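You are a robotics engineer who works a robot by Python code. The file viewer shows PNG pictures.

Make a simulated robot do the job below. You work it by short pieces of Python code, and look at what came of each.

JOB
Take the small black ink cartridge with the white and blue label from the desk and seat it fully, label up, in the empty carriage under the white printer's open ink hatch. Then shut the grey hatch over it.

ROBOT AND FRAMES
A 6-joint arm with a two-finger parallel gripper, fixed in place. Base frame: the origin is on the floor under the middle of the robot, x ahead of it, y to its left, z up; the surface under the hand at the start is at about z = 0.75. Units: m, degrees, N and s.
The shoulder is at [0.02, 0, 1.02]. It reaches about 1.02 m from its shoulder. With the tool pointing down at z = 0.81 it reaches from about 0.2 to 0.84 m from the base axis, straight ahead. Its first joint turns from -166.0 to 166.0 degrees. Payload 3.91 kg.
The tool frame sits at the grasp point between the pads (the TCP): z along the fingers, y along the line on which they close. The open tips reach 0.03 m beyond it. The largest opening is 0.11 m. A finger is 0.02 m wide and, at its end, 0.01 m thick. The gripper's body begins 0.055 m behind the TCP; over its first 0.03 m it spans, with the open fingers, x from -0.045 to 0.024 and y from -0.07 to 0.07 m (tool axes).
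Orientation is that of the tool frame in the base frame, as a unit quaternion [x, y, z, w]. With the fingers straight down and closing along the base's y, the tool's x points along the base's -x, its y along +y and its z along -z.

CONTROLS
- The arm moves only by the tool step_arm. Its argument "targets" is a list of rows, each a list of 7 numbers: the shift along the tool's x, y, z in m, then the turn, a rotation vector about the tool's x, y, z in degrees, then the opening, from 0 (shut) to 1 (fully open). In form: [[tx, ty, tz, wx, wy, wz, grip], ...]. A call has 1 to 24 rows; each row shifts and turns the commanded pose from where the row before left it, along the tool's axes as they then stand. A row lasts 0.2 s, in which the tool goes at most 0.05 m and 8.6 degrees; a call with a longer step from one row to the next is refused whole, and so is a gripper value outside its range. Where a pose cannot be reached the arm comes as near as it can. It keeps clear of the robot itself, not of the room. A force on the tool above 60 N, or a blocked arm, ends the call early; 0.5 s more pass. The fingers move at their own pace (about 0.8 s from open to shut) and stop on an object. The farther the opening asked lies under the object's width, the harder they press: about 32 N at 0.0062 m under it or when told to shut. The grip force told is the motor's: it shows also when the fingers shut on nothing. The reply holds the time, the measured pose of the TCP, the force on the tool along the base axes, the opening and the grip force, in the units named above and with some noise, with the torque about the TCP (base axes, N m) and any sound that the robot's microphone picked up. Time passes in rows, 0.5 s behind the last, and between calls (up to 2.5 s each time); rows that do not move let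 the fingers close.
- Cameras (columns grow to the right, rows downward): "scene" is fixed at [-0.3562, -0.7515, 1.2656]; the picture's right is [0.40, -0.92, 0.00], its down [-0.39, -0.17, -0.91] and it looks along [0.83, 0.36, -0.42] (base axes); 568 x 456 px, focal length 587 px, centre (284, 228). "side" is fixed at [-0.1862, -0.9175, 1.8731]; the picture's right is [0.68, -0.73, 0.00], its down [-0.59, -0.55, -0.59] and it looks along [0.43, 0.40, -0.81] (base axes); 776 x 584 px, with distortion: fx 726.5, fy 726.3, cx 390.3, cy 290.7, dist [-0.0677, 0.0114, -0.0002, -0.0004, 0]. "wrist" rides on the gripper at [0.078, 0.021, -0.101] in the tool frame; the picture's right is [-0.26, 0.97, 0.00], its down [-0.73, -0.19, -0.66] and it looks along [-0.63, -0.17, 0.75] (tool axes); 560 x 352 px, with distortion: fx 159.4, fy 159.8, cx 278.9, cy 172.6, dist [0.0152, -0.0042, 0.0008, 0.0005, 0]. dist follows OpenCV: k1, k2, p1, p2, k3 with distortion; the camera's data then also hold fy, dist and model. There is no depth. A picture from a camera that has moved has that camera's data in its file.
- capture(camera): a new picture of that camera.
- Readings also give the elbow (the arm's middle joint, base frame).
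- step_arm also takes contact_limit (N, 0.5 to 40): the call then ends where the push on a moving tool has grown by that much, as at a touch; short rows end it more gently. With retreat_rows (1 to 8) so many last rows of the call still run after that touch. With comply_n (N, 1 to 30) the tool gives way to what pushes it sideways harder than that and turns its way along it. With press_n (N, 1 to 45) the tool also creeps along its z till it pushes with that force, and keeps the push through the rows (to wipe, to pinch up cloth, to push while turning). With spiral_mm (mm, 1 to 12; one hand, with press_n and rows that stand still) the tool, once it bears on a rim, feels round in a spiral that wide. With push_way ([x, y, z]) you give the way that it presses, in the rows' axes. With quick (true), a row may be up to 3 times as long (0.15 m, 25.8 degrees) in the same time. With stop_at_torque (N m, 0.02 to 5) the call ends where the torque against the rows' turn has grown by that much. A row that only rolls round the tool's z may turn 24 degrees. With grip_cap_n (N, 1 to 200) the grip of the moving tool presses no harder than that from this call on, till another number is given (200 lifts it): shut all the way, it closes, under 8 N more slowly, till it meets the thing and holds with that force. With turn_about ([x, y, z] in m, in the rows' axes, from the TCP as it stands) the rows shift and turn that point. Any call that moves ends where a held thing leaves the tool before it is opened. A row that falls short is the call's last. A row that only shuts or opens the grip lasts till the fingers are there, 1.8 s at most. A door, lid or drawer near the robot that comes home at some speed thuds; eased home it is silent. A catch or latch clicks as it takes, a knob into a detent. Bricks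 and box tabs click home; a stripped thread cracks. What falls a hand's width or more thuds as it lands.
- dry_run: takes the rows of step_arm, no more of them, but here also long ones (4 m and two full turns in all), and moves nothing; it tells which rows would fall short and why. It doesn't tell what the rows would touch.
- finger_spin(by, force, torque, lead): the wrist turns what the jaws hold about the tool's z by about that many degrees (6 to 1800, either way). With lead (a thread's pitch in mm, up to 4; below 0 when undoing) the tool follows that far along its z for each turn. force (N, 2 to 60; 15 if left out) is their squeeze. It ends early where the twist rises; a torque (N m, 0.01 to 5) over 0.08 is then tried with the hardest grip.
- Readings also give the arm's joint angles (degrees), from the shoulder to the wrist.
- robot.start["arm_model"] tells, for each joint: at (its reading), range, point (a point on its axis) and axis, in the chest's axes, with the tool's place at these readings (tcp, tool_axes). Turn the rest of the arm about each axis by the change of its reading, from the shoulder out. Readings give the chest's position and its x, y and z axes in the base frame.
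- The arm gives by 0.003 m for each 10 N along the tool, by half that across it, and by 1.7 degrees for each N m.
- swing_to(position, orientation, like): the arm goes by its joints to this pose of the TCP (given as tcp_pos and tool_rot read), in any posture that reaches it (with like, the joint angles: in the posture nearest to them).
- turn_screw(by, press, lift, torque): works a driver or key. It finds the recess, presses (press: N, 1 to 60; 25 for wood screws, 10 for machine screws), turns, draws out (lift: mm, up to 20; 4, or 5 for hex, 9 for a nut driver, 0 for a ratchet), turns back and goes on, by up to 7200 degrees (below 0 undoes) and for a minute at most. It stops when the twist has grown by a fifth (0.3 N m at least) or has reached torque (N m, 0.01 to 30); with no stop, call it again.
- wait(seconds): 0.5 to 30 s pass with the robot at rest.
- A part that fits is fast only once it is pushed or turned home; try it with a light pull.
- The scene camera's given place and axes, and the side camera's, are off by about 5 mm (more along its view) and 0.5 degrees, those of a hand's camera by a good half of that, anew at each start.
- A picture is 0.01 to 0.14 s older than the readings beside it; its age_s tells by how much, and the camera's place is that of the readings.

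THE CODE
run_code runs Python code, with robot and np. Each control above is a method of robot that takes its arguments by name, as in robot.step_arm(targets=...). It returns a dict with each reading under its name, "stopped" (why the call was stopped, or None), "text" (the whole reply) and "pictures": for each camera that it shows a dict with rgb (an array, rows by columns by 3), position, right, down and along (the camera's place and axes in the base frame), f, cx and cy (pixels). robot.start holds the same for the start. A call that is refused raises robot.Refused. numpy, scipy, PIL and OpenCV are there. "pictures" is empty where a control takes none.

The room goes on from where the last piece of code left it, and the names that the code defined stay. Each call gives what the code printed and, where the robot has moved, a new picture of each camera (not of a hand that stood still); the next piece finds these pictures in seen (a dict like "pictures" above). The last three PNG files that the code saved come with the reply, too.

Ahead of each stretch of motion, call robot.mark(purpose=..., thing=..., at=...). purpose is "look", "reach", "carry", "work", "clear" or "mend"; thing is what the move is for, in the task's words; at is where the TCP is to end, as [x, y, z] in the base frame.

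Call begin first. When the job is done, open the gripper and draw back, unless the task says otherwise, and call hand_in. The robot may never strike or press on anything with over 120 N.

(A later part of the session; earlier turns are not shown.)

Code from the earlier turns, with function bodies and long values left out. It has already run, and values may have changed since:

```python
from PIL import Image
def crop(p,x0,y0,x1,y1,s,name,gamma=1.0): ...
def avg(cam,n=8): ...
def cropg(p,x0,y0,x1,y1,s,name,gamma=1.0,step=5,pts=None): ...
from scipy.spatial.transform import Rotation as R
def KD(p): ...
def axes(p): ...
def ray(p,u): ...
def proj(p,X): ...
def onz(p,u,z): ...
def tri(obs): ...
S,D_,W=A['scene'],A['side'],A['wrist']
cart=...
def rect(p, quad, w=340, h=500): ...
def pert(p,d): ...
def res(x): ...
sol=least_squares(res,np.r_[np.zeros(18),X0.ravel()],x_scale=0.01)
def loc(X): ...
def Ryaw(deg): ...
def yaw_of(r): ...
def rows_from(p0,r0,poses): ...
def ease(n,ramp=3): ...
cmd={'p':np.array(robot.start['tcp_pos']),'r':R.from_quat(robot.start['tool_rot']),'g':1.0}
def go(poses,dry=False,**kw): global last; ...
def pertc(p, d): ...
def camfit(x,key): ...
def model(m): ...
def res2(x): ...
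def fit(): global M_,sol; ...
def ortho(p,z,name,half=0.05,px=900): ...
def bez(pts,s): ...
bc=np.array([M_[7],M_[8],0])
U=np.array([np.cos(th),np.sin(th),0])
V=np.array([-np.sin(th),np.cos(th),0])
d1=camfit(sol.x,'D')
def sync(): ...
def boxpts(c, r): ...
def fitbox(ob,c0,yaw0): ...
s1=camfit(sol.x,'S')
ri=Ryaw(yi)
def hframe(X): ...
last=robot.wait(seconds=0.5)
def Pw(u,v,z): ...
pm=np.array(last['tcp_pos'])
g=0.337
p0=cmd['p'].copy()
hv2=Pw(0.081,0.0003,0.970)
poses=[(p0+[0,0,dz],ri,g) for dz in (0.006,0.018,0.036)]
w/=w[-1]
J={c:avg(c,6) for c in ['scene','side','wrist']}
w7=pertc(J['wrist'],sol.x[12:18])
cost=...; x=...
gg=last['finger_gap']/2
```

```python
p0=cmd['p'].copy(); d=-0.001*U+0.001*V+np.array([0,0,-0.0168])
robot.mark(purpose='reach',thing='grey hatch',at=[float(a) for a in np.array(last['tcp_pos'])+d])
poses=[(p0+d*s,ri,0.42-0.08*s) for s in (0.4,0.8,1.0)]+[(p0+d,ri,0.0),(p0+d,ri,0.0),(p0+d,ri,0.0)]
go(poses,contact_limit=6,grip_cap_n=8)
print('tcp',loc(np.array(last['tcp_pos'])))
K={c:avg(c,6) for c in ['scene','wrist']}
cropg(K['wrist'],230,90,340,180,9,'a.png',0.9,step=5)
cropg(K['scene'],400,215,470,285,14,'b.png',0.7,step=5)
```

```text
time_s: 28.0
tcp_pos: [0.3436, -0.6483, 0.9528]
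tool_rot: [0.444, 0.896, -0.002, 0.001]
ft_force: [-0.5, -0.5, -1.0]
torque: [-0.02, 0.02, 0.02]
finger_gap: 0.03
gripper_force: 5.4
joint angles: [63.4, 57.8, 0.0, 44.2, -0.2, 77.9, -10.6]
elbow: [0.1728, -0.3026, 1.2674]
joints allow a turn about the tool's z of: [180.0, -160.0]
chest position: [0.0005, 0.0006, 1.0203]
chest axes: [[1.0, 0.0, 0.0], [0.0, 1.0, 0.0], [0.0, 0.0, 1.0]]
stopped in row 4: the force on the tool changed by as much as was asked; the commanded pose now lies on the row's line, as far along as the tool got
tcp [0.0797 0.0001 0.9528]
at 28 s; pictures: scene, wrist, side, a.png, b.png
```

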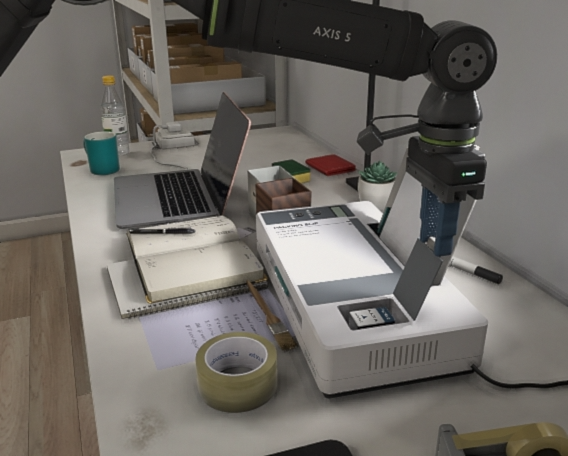

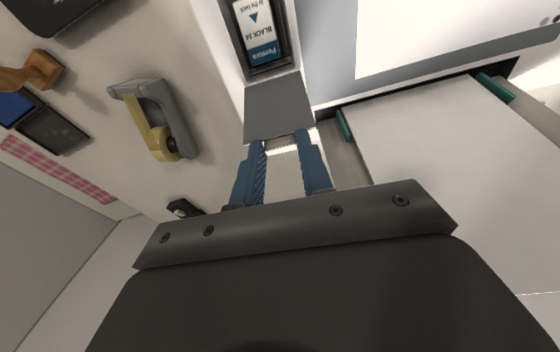

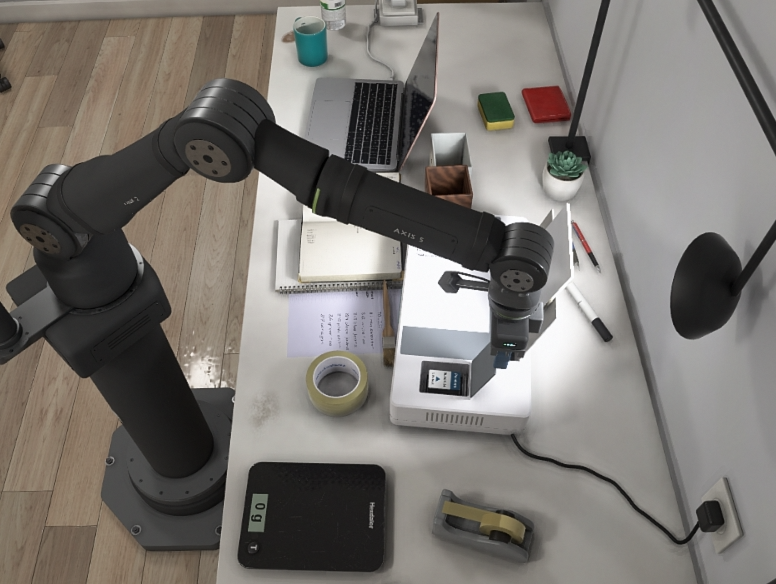

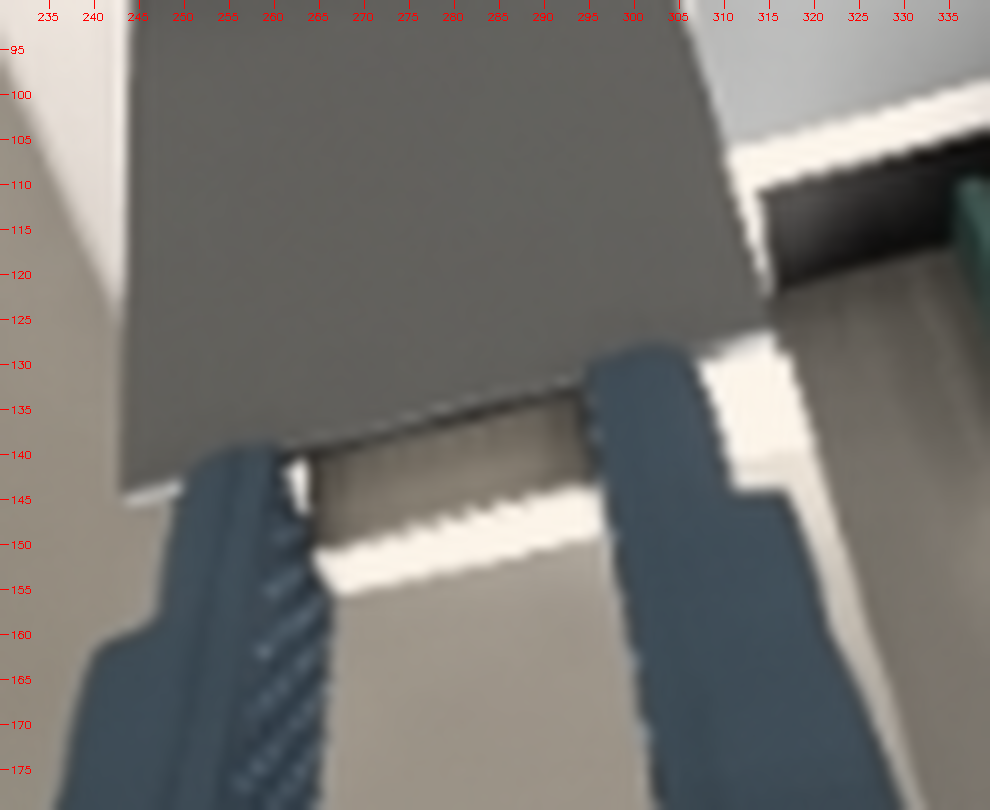

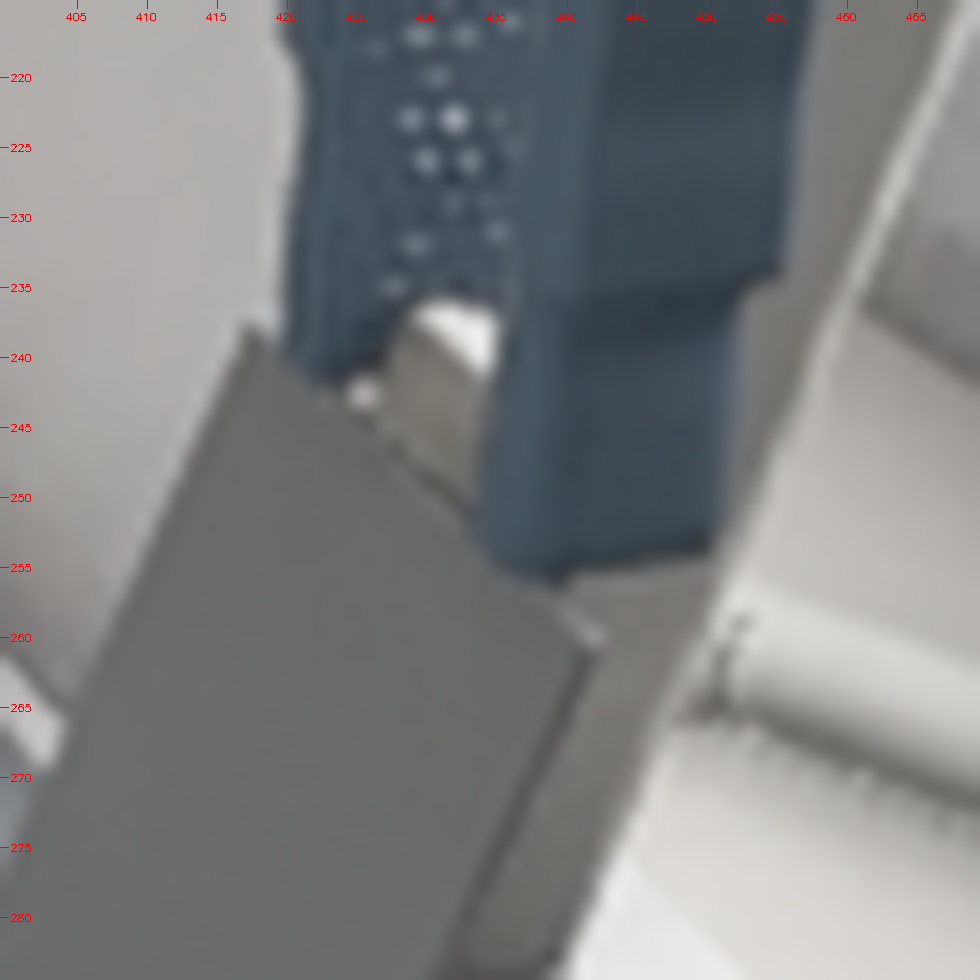

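```python
pa=cmd['p'].copy(); cmd['r']=ri
rel=np.array([0.0373,0.0877]); rad=np.linalg.norm(rel); b0=np.arctan2(rel[1],rel[0])
def arc(deg):
    b=b0+np.radians(deg); d=rad*np.array([np.cos(b),np.sin(b)])-rel; return pa+d[0]*U+[0,0,d[1]]
robot.mark(purpose='work',thing='grey hatch',at=[float(a) for a in arc(110.2)])
poses=[(pa,ri,0.0)]+[(arc(100*s),ri,0.0) for s in ease(18,3)]
go(poses,grip_cap_n=8)
print('tcp',loc(np.array(last['tcp_pos'])),'aim',loc(arc(100)))
K={c:avg(c,6) for c in ['scene','wrist']}
cropg(K['wrist'],210,90,360,210,7,'a.png',0.9,step=5)
cropg(K['scene'],305,260,425,345,9,'b.png',0.7,step=5)
```

```text
time_s: 32.2
tcp_pos: [0.2638, -0.5439, 0.8856]
tool_rot: [0.443, 0.896, 0.0, -0.001]
ft_force: [-3.5, -0.1, 1.8]
torque: [0.02, 0.05, 0.0]
finger_gap: 0.0301
gripper_force: 5.9
joint angles: [65.8, 45.5, 0.0, 77.9, -0.1, 56.5, -13.0]
elbow: [0.1344, -0.2531, 1.3372]
joints allow a turn about the tool's z of: [180.0, -160.0]
chest position: [0.0004, 0.0006, 1.0203]
chest axes: [[1.0, 0.0, 0.0001], [0.0, 1.0, 0.0], [-0.0001, 0.0, 1.0]]
tcp [-0.0517  0.0002  0.8856] aim [-0.0504  0.0001  0.8866]
at 32 s; pictures: scene, wrist, side, a.png, b.png
```

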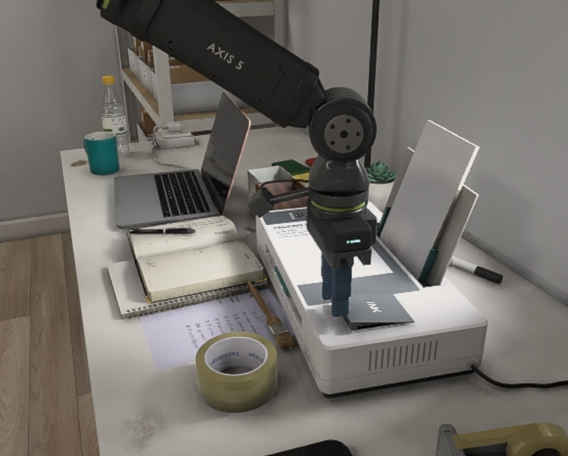

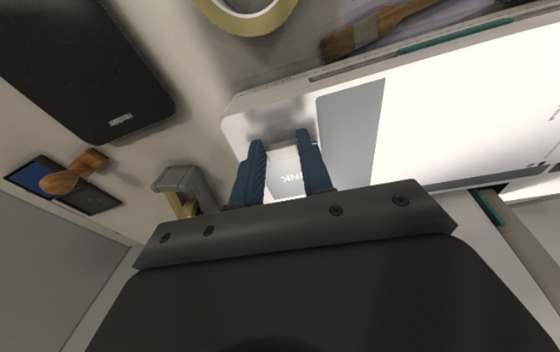

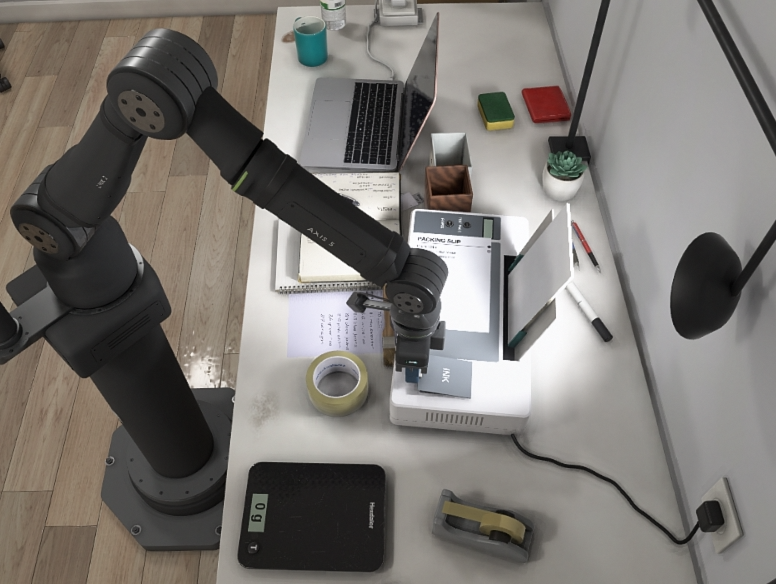

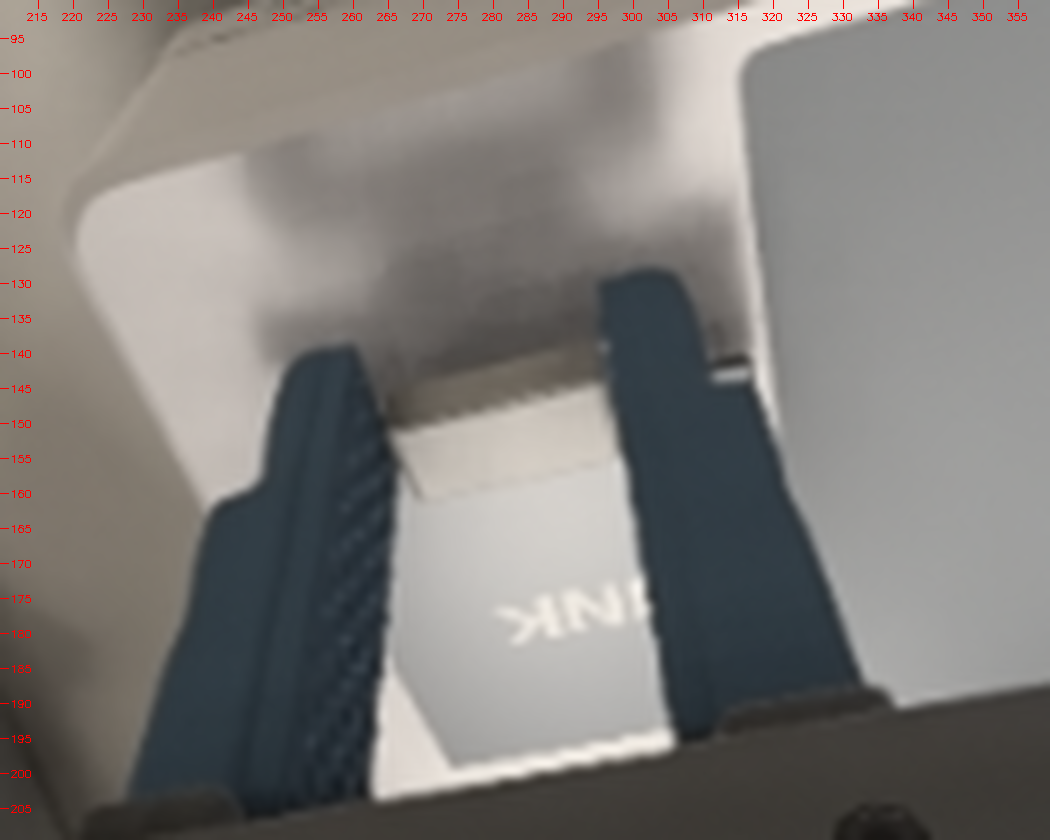

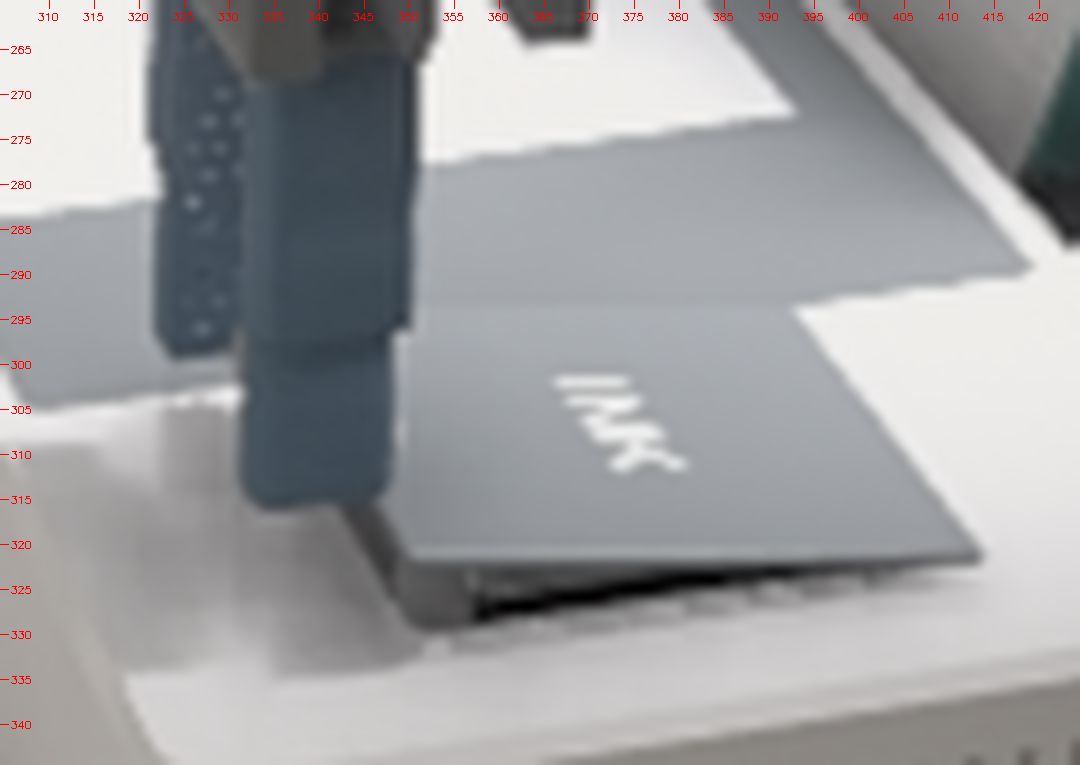

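```python
poses=[(arc(a)+0.0005*U-0.0003*V,ri,0.0) for a in (102.5,105,107,108.5,110,111.2,112.4,113.5)]
go(poses,contact_limit=7,grip_cap_n=8)
print('tcp',loc(np.array(last['tcp_pos'])))
K={c:avg(c,6) for c in ['scene','wrist']}
cropg(K['wrist'],210,90,360,210,7,'a.png',0.9,step=5)
cropg(K['scene'],305,260,425,345,9,'b.png',0.7,step=5)
```

```text
time_s: 34.4
tcp_pos: [0.2633, -0.5433, 0.8682]
tool_rot: [0.443, 0.896, 0.0, 0.0]
ft_force: [0.3, -2.5, 0.0]
torque: [-0.02, -0.05, 0.02]
finger_gap: 0.0301
gripper_force: 5.8
joint angles: [65.8, 46.8, 0.0, 78.4, -0.1, 54.6, -13.1]
elbow: [0.138, -0.2601, 1.3291]
joints allow a turn about the tool's z of: [180.0, -160.0]
chest position: [0.0005, 0.0006, 1.0203]
chest axes: [[1.0, 0.0, 0.0], [0.0, 1.0, 0.0], [0.0, 0.0, 1.0]]
heard: thud
stopped in row 8: the force on the tool changed by as much as was asked; the commanded pose now lies on the row's line, as far along as the tool got
tcp [-0.0525  0.0001  0.8682]
at 34 s; pictures: scene, wrist, side, a.png, b.png
```

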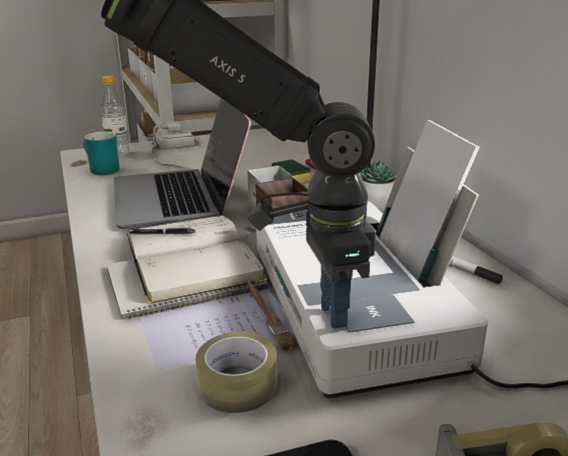

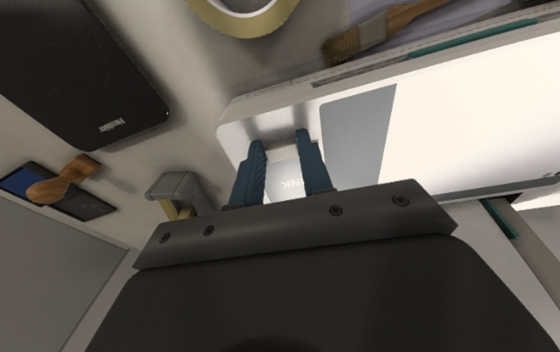

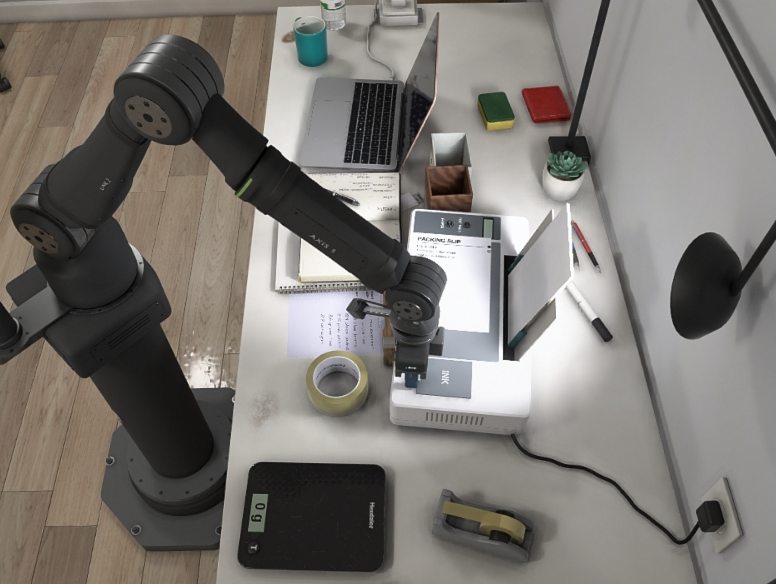

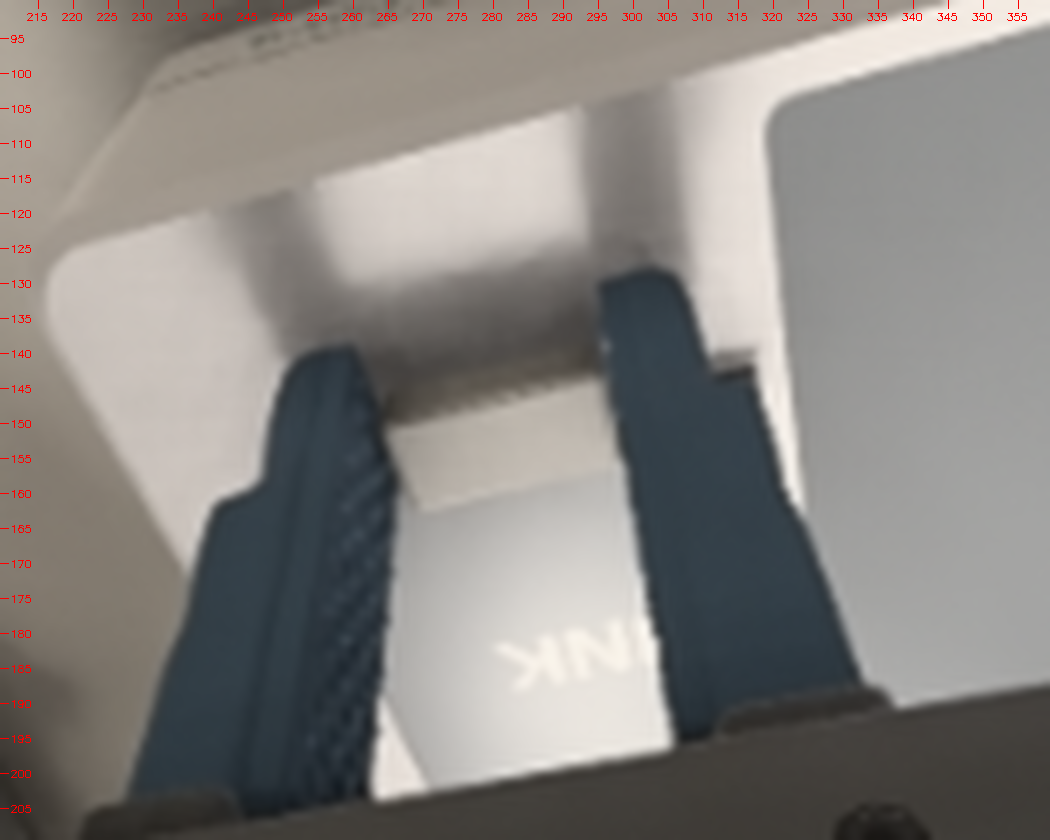

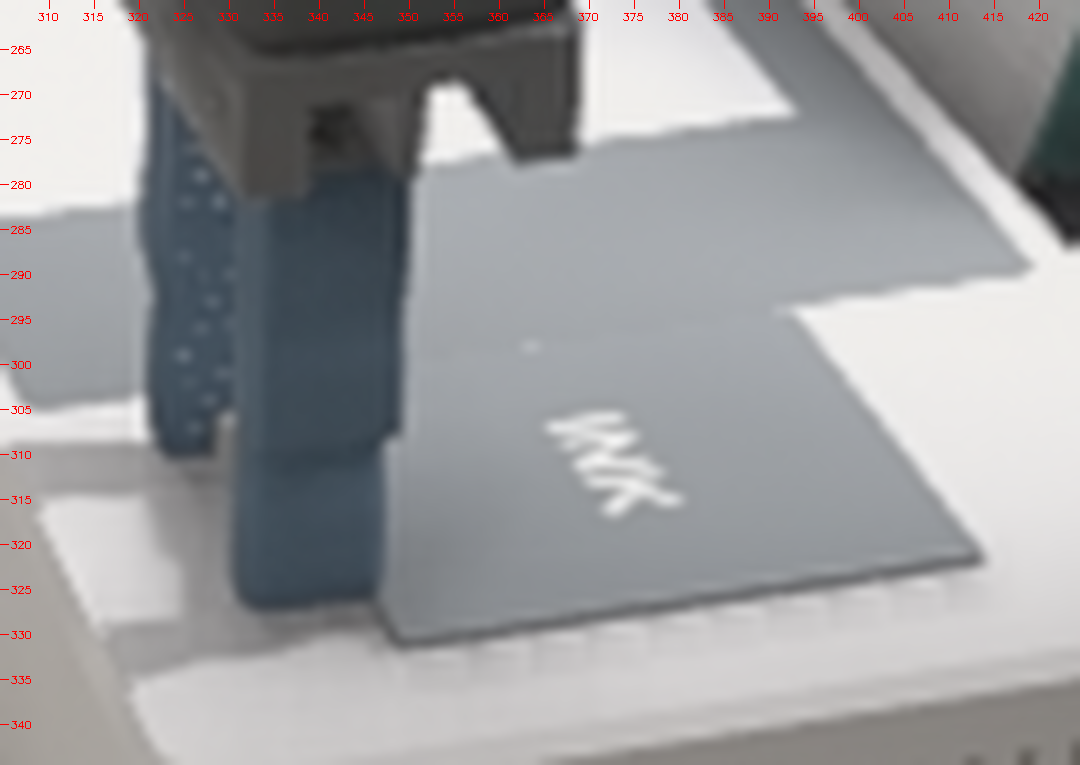

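```python
for n,u in [('front top',(348.8,330.3)),('back top',(413.7,320.6))]:
    o,d=ray(s1,u); t=(-0.034-(o-bc)@V)/(d@V); print(n,loc(o+t*d))
```

```text
front top [-0.0446 -0.034   0.8391]
back top [ 0.0427 -0.034   0.8393]
at 34 s; pictures: none, as the robot has not moved
```

```python
p0=cmd['p'].copy(); cmd['r']=ri; pe=p0-0.04*U+np.array([0,0,0.14])
robot.mark(purpose='clear',thing='grey hatch',at=[float(a) for a in pe])
poses=[(p0,ri,0.42),(p0,ri,0.42),(p0,ri,0.42)]
for s in ease(8,3): poses.append((bez([p0,p0+[0,0,.08],pe],s),ri,min(1,0.45+1.1*s)))
go(poses)
Z={c:avg(c,6) for c in ['scene','side','wrist']}
cropg(Z['scene'],300,260,440,360,7,'a.png',0.8,step=5)
cropg(Z['side'],385,330,520,440,7,'b.png',1.0,step=5)
dif=np.abs(Z['side']['f64']-D_['f64']).mean(2)
Image.fromarray(np.clip(dif*4,0,255).astype(np.uint8)).save('c.png')
```

```text
time_s: 37.2
tcp_pos: [0.2395, -0.512, 1.0076]
tool_rot: [0.443, 0.897, -0.002, 0.002]
ft_force: [-0.2, 0.1, -0.4]
torque: [0.0, -0.03, -0.02]
finger_gap: 0.1099
gripper_force: 0.0
joint angles: [66.8, 31.9, 0.0, 80.4, -0.1, 67.5, -14.1]
elbow: [0.0973, -0.1796, 1.3909]
joints allow a turn about the tool's z of: [180.0, -150.0]
chest position: [0.0005, 0.0006, 1.0203]
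chest axes: [[1.0, 0.0, 0.0], [0.0, 1.0, 0.0], [0.0, 0.0, 1.0]]
at 37 s; pictures: scene, wrist, side, a.png, b.png, c.png
```

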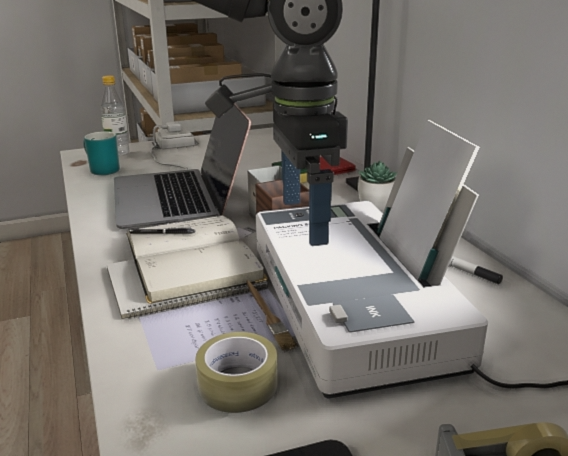

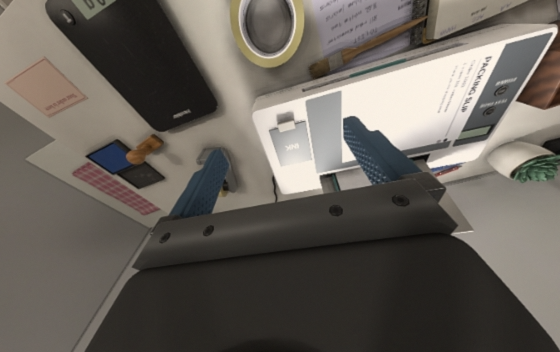

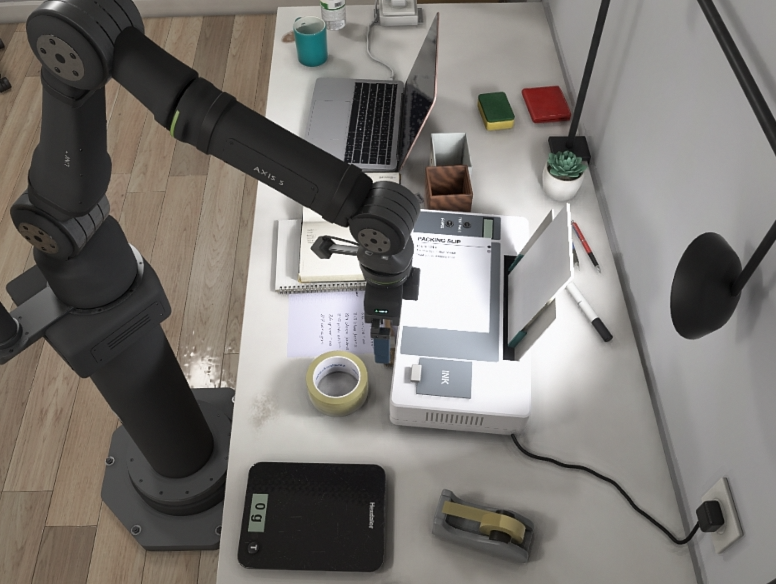

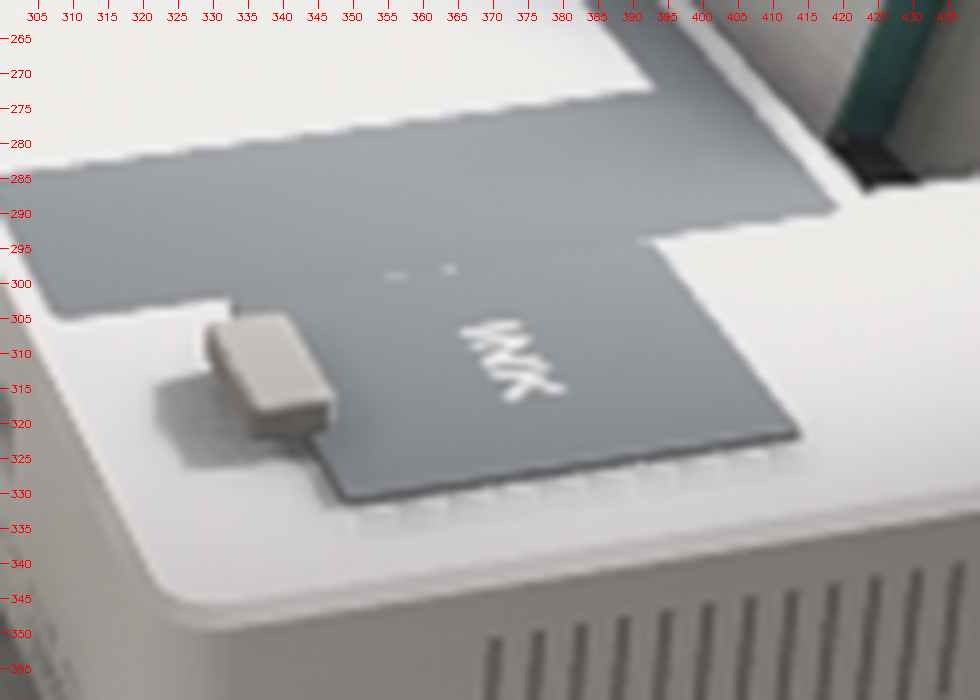

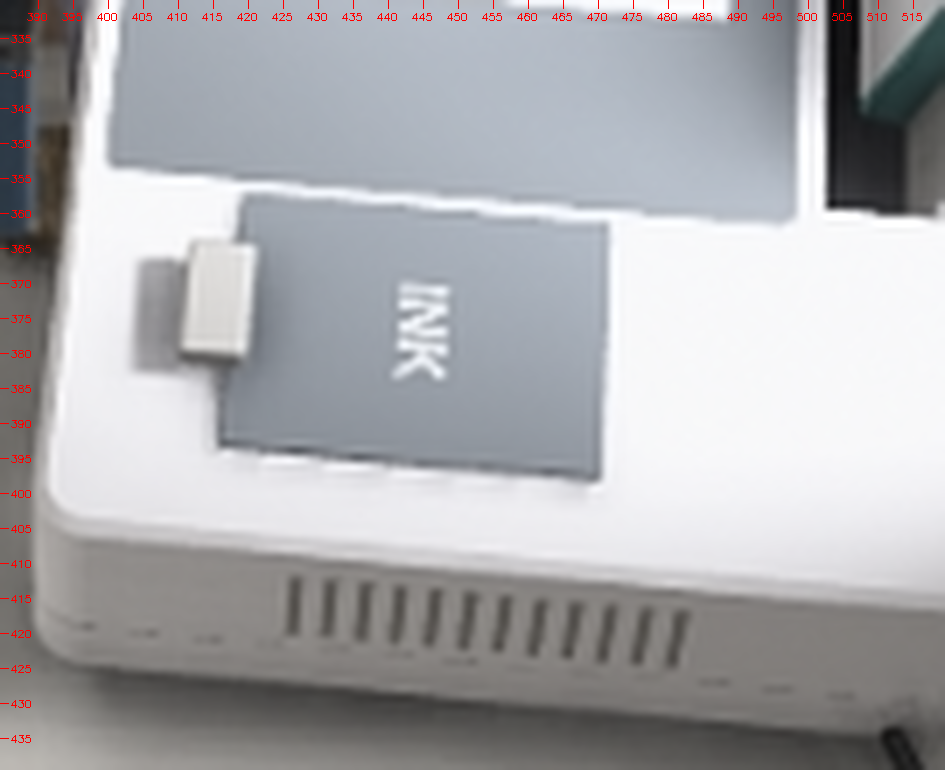

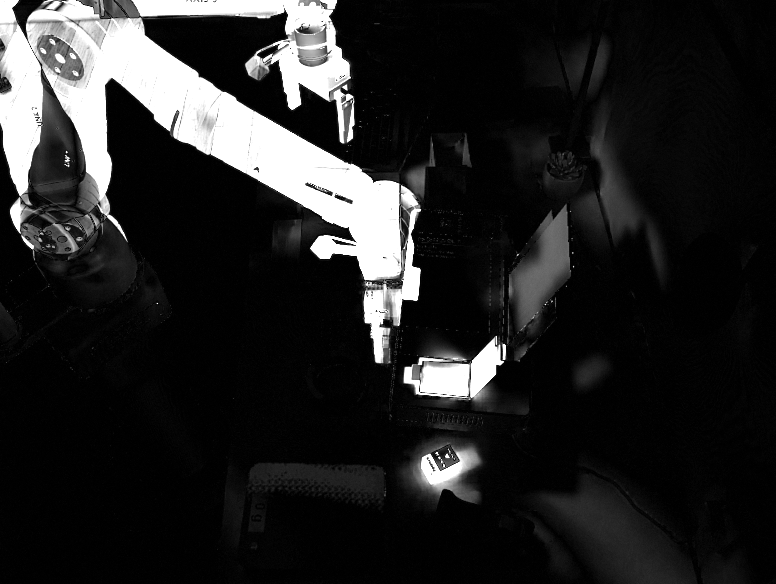

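Request:
hand_in()

```text
Handed in.
```

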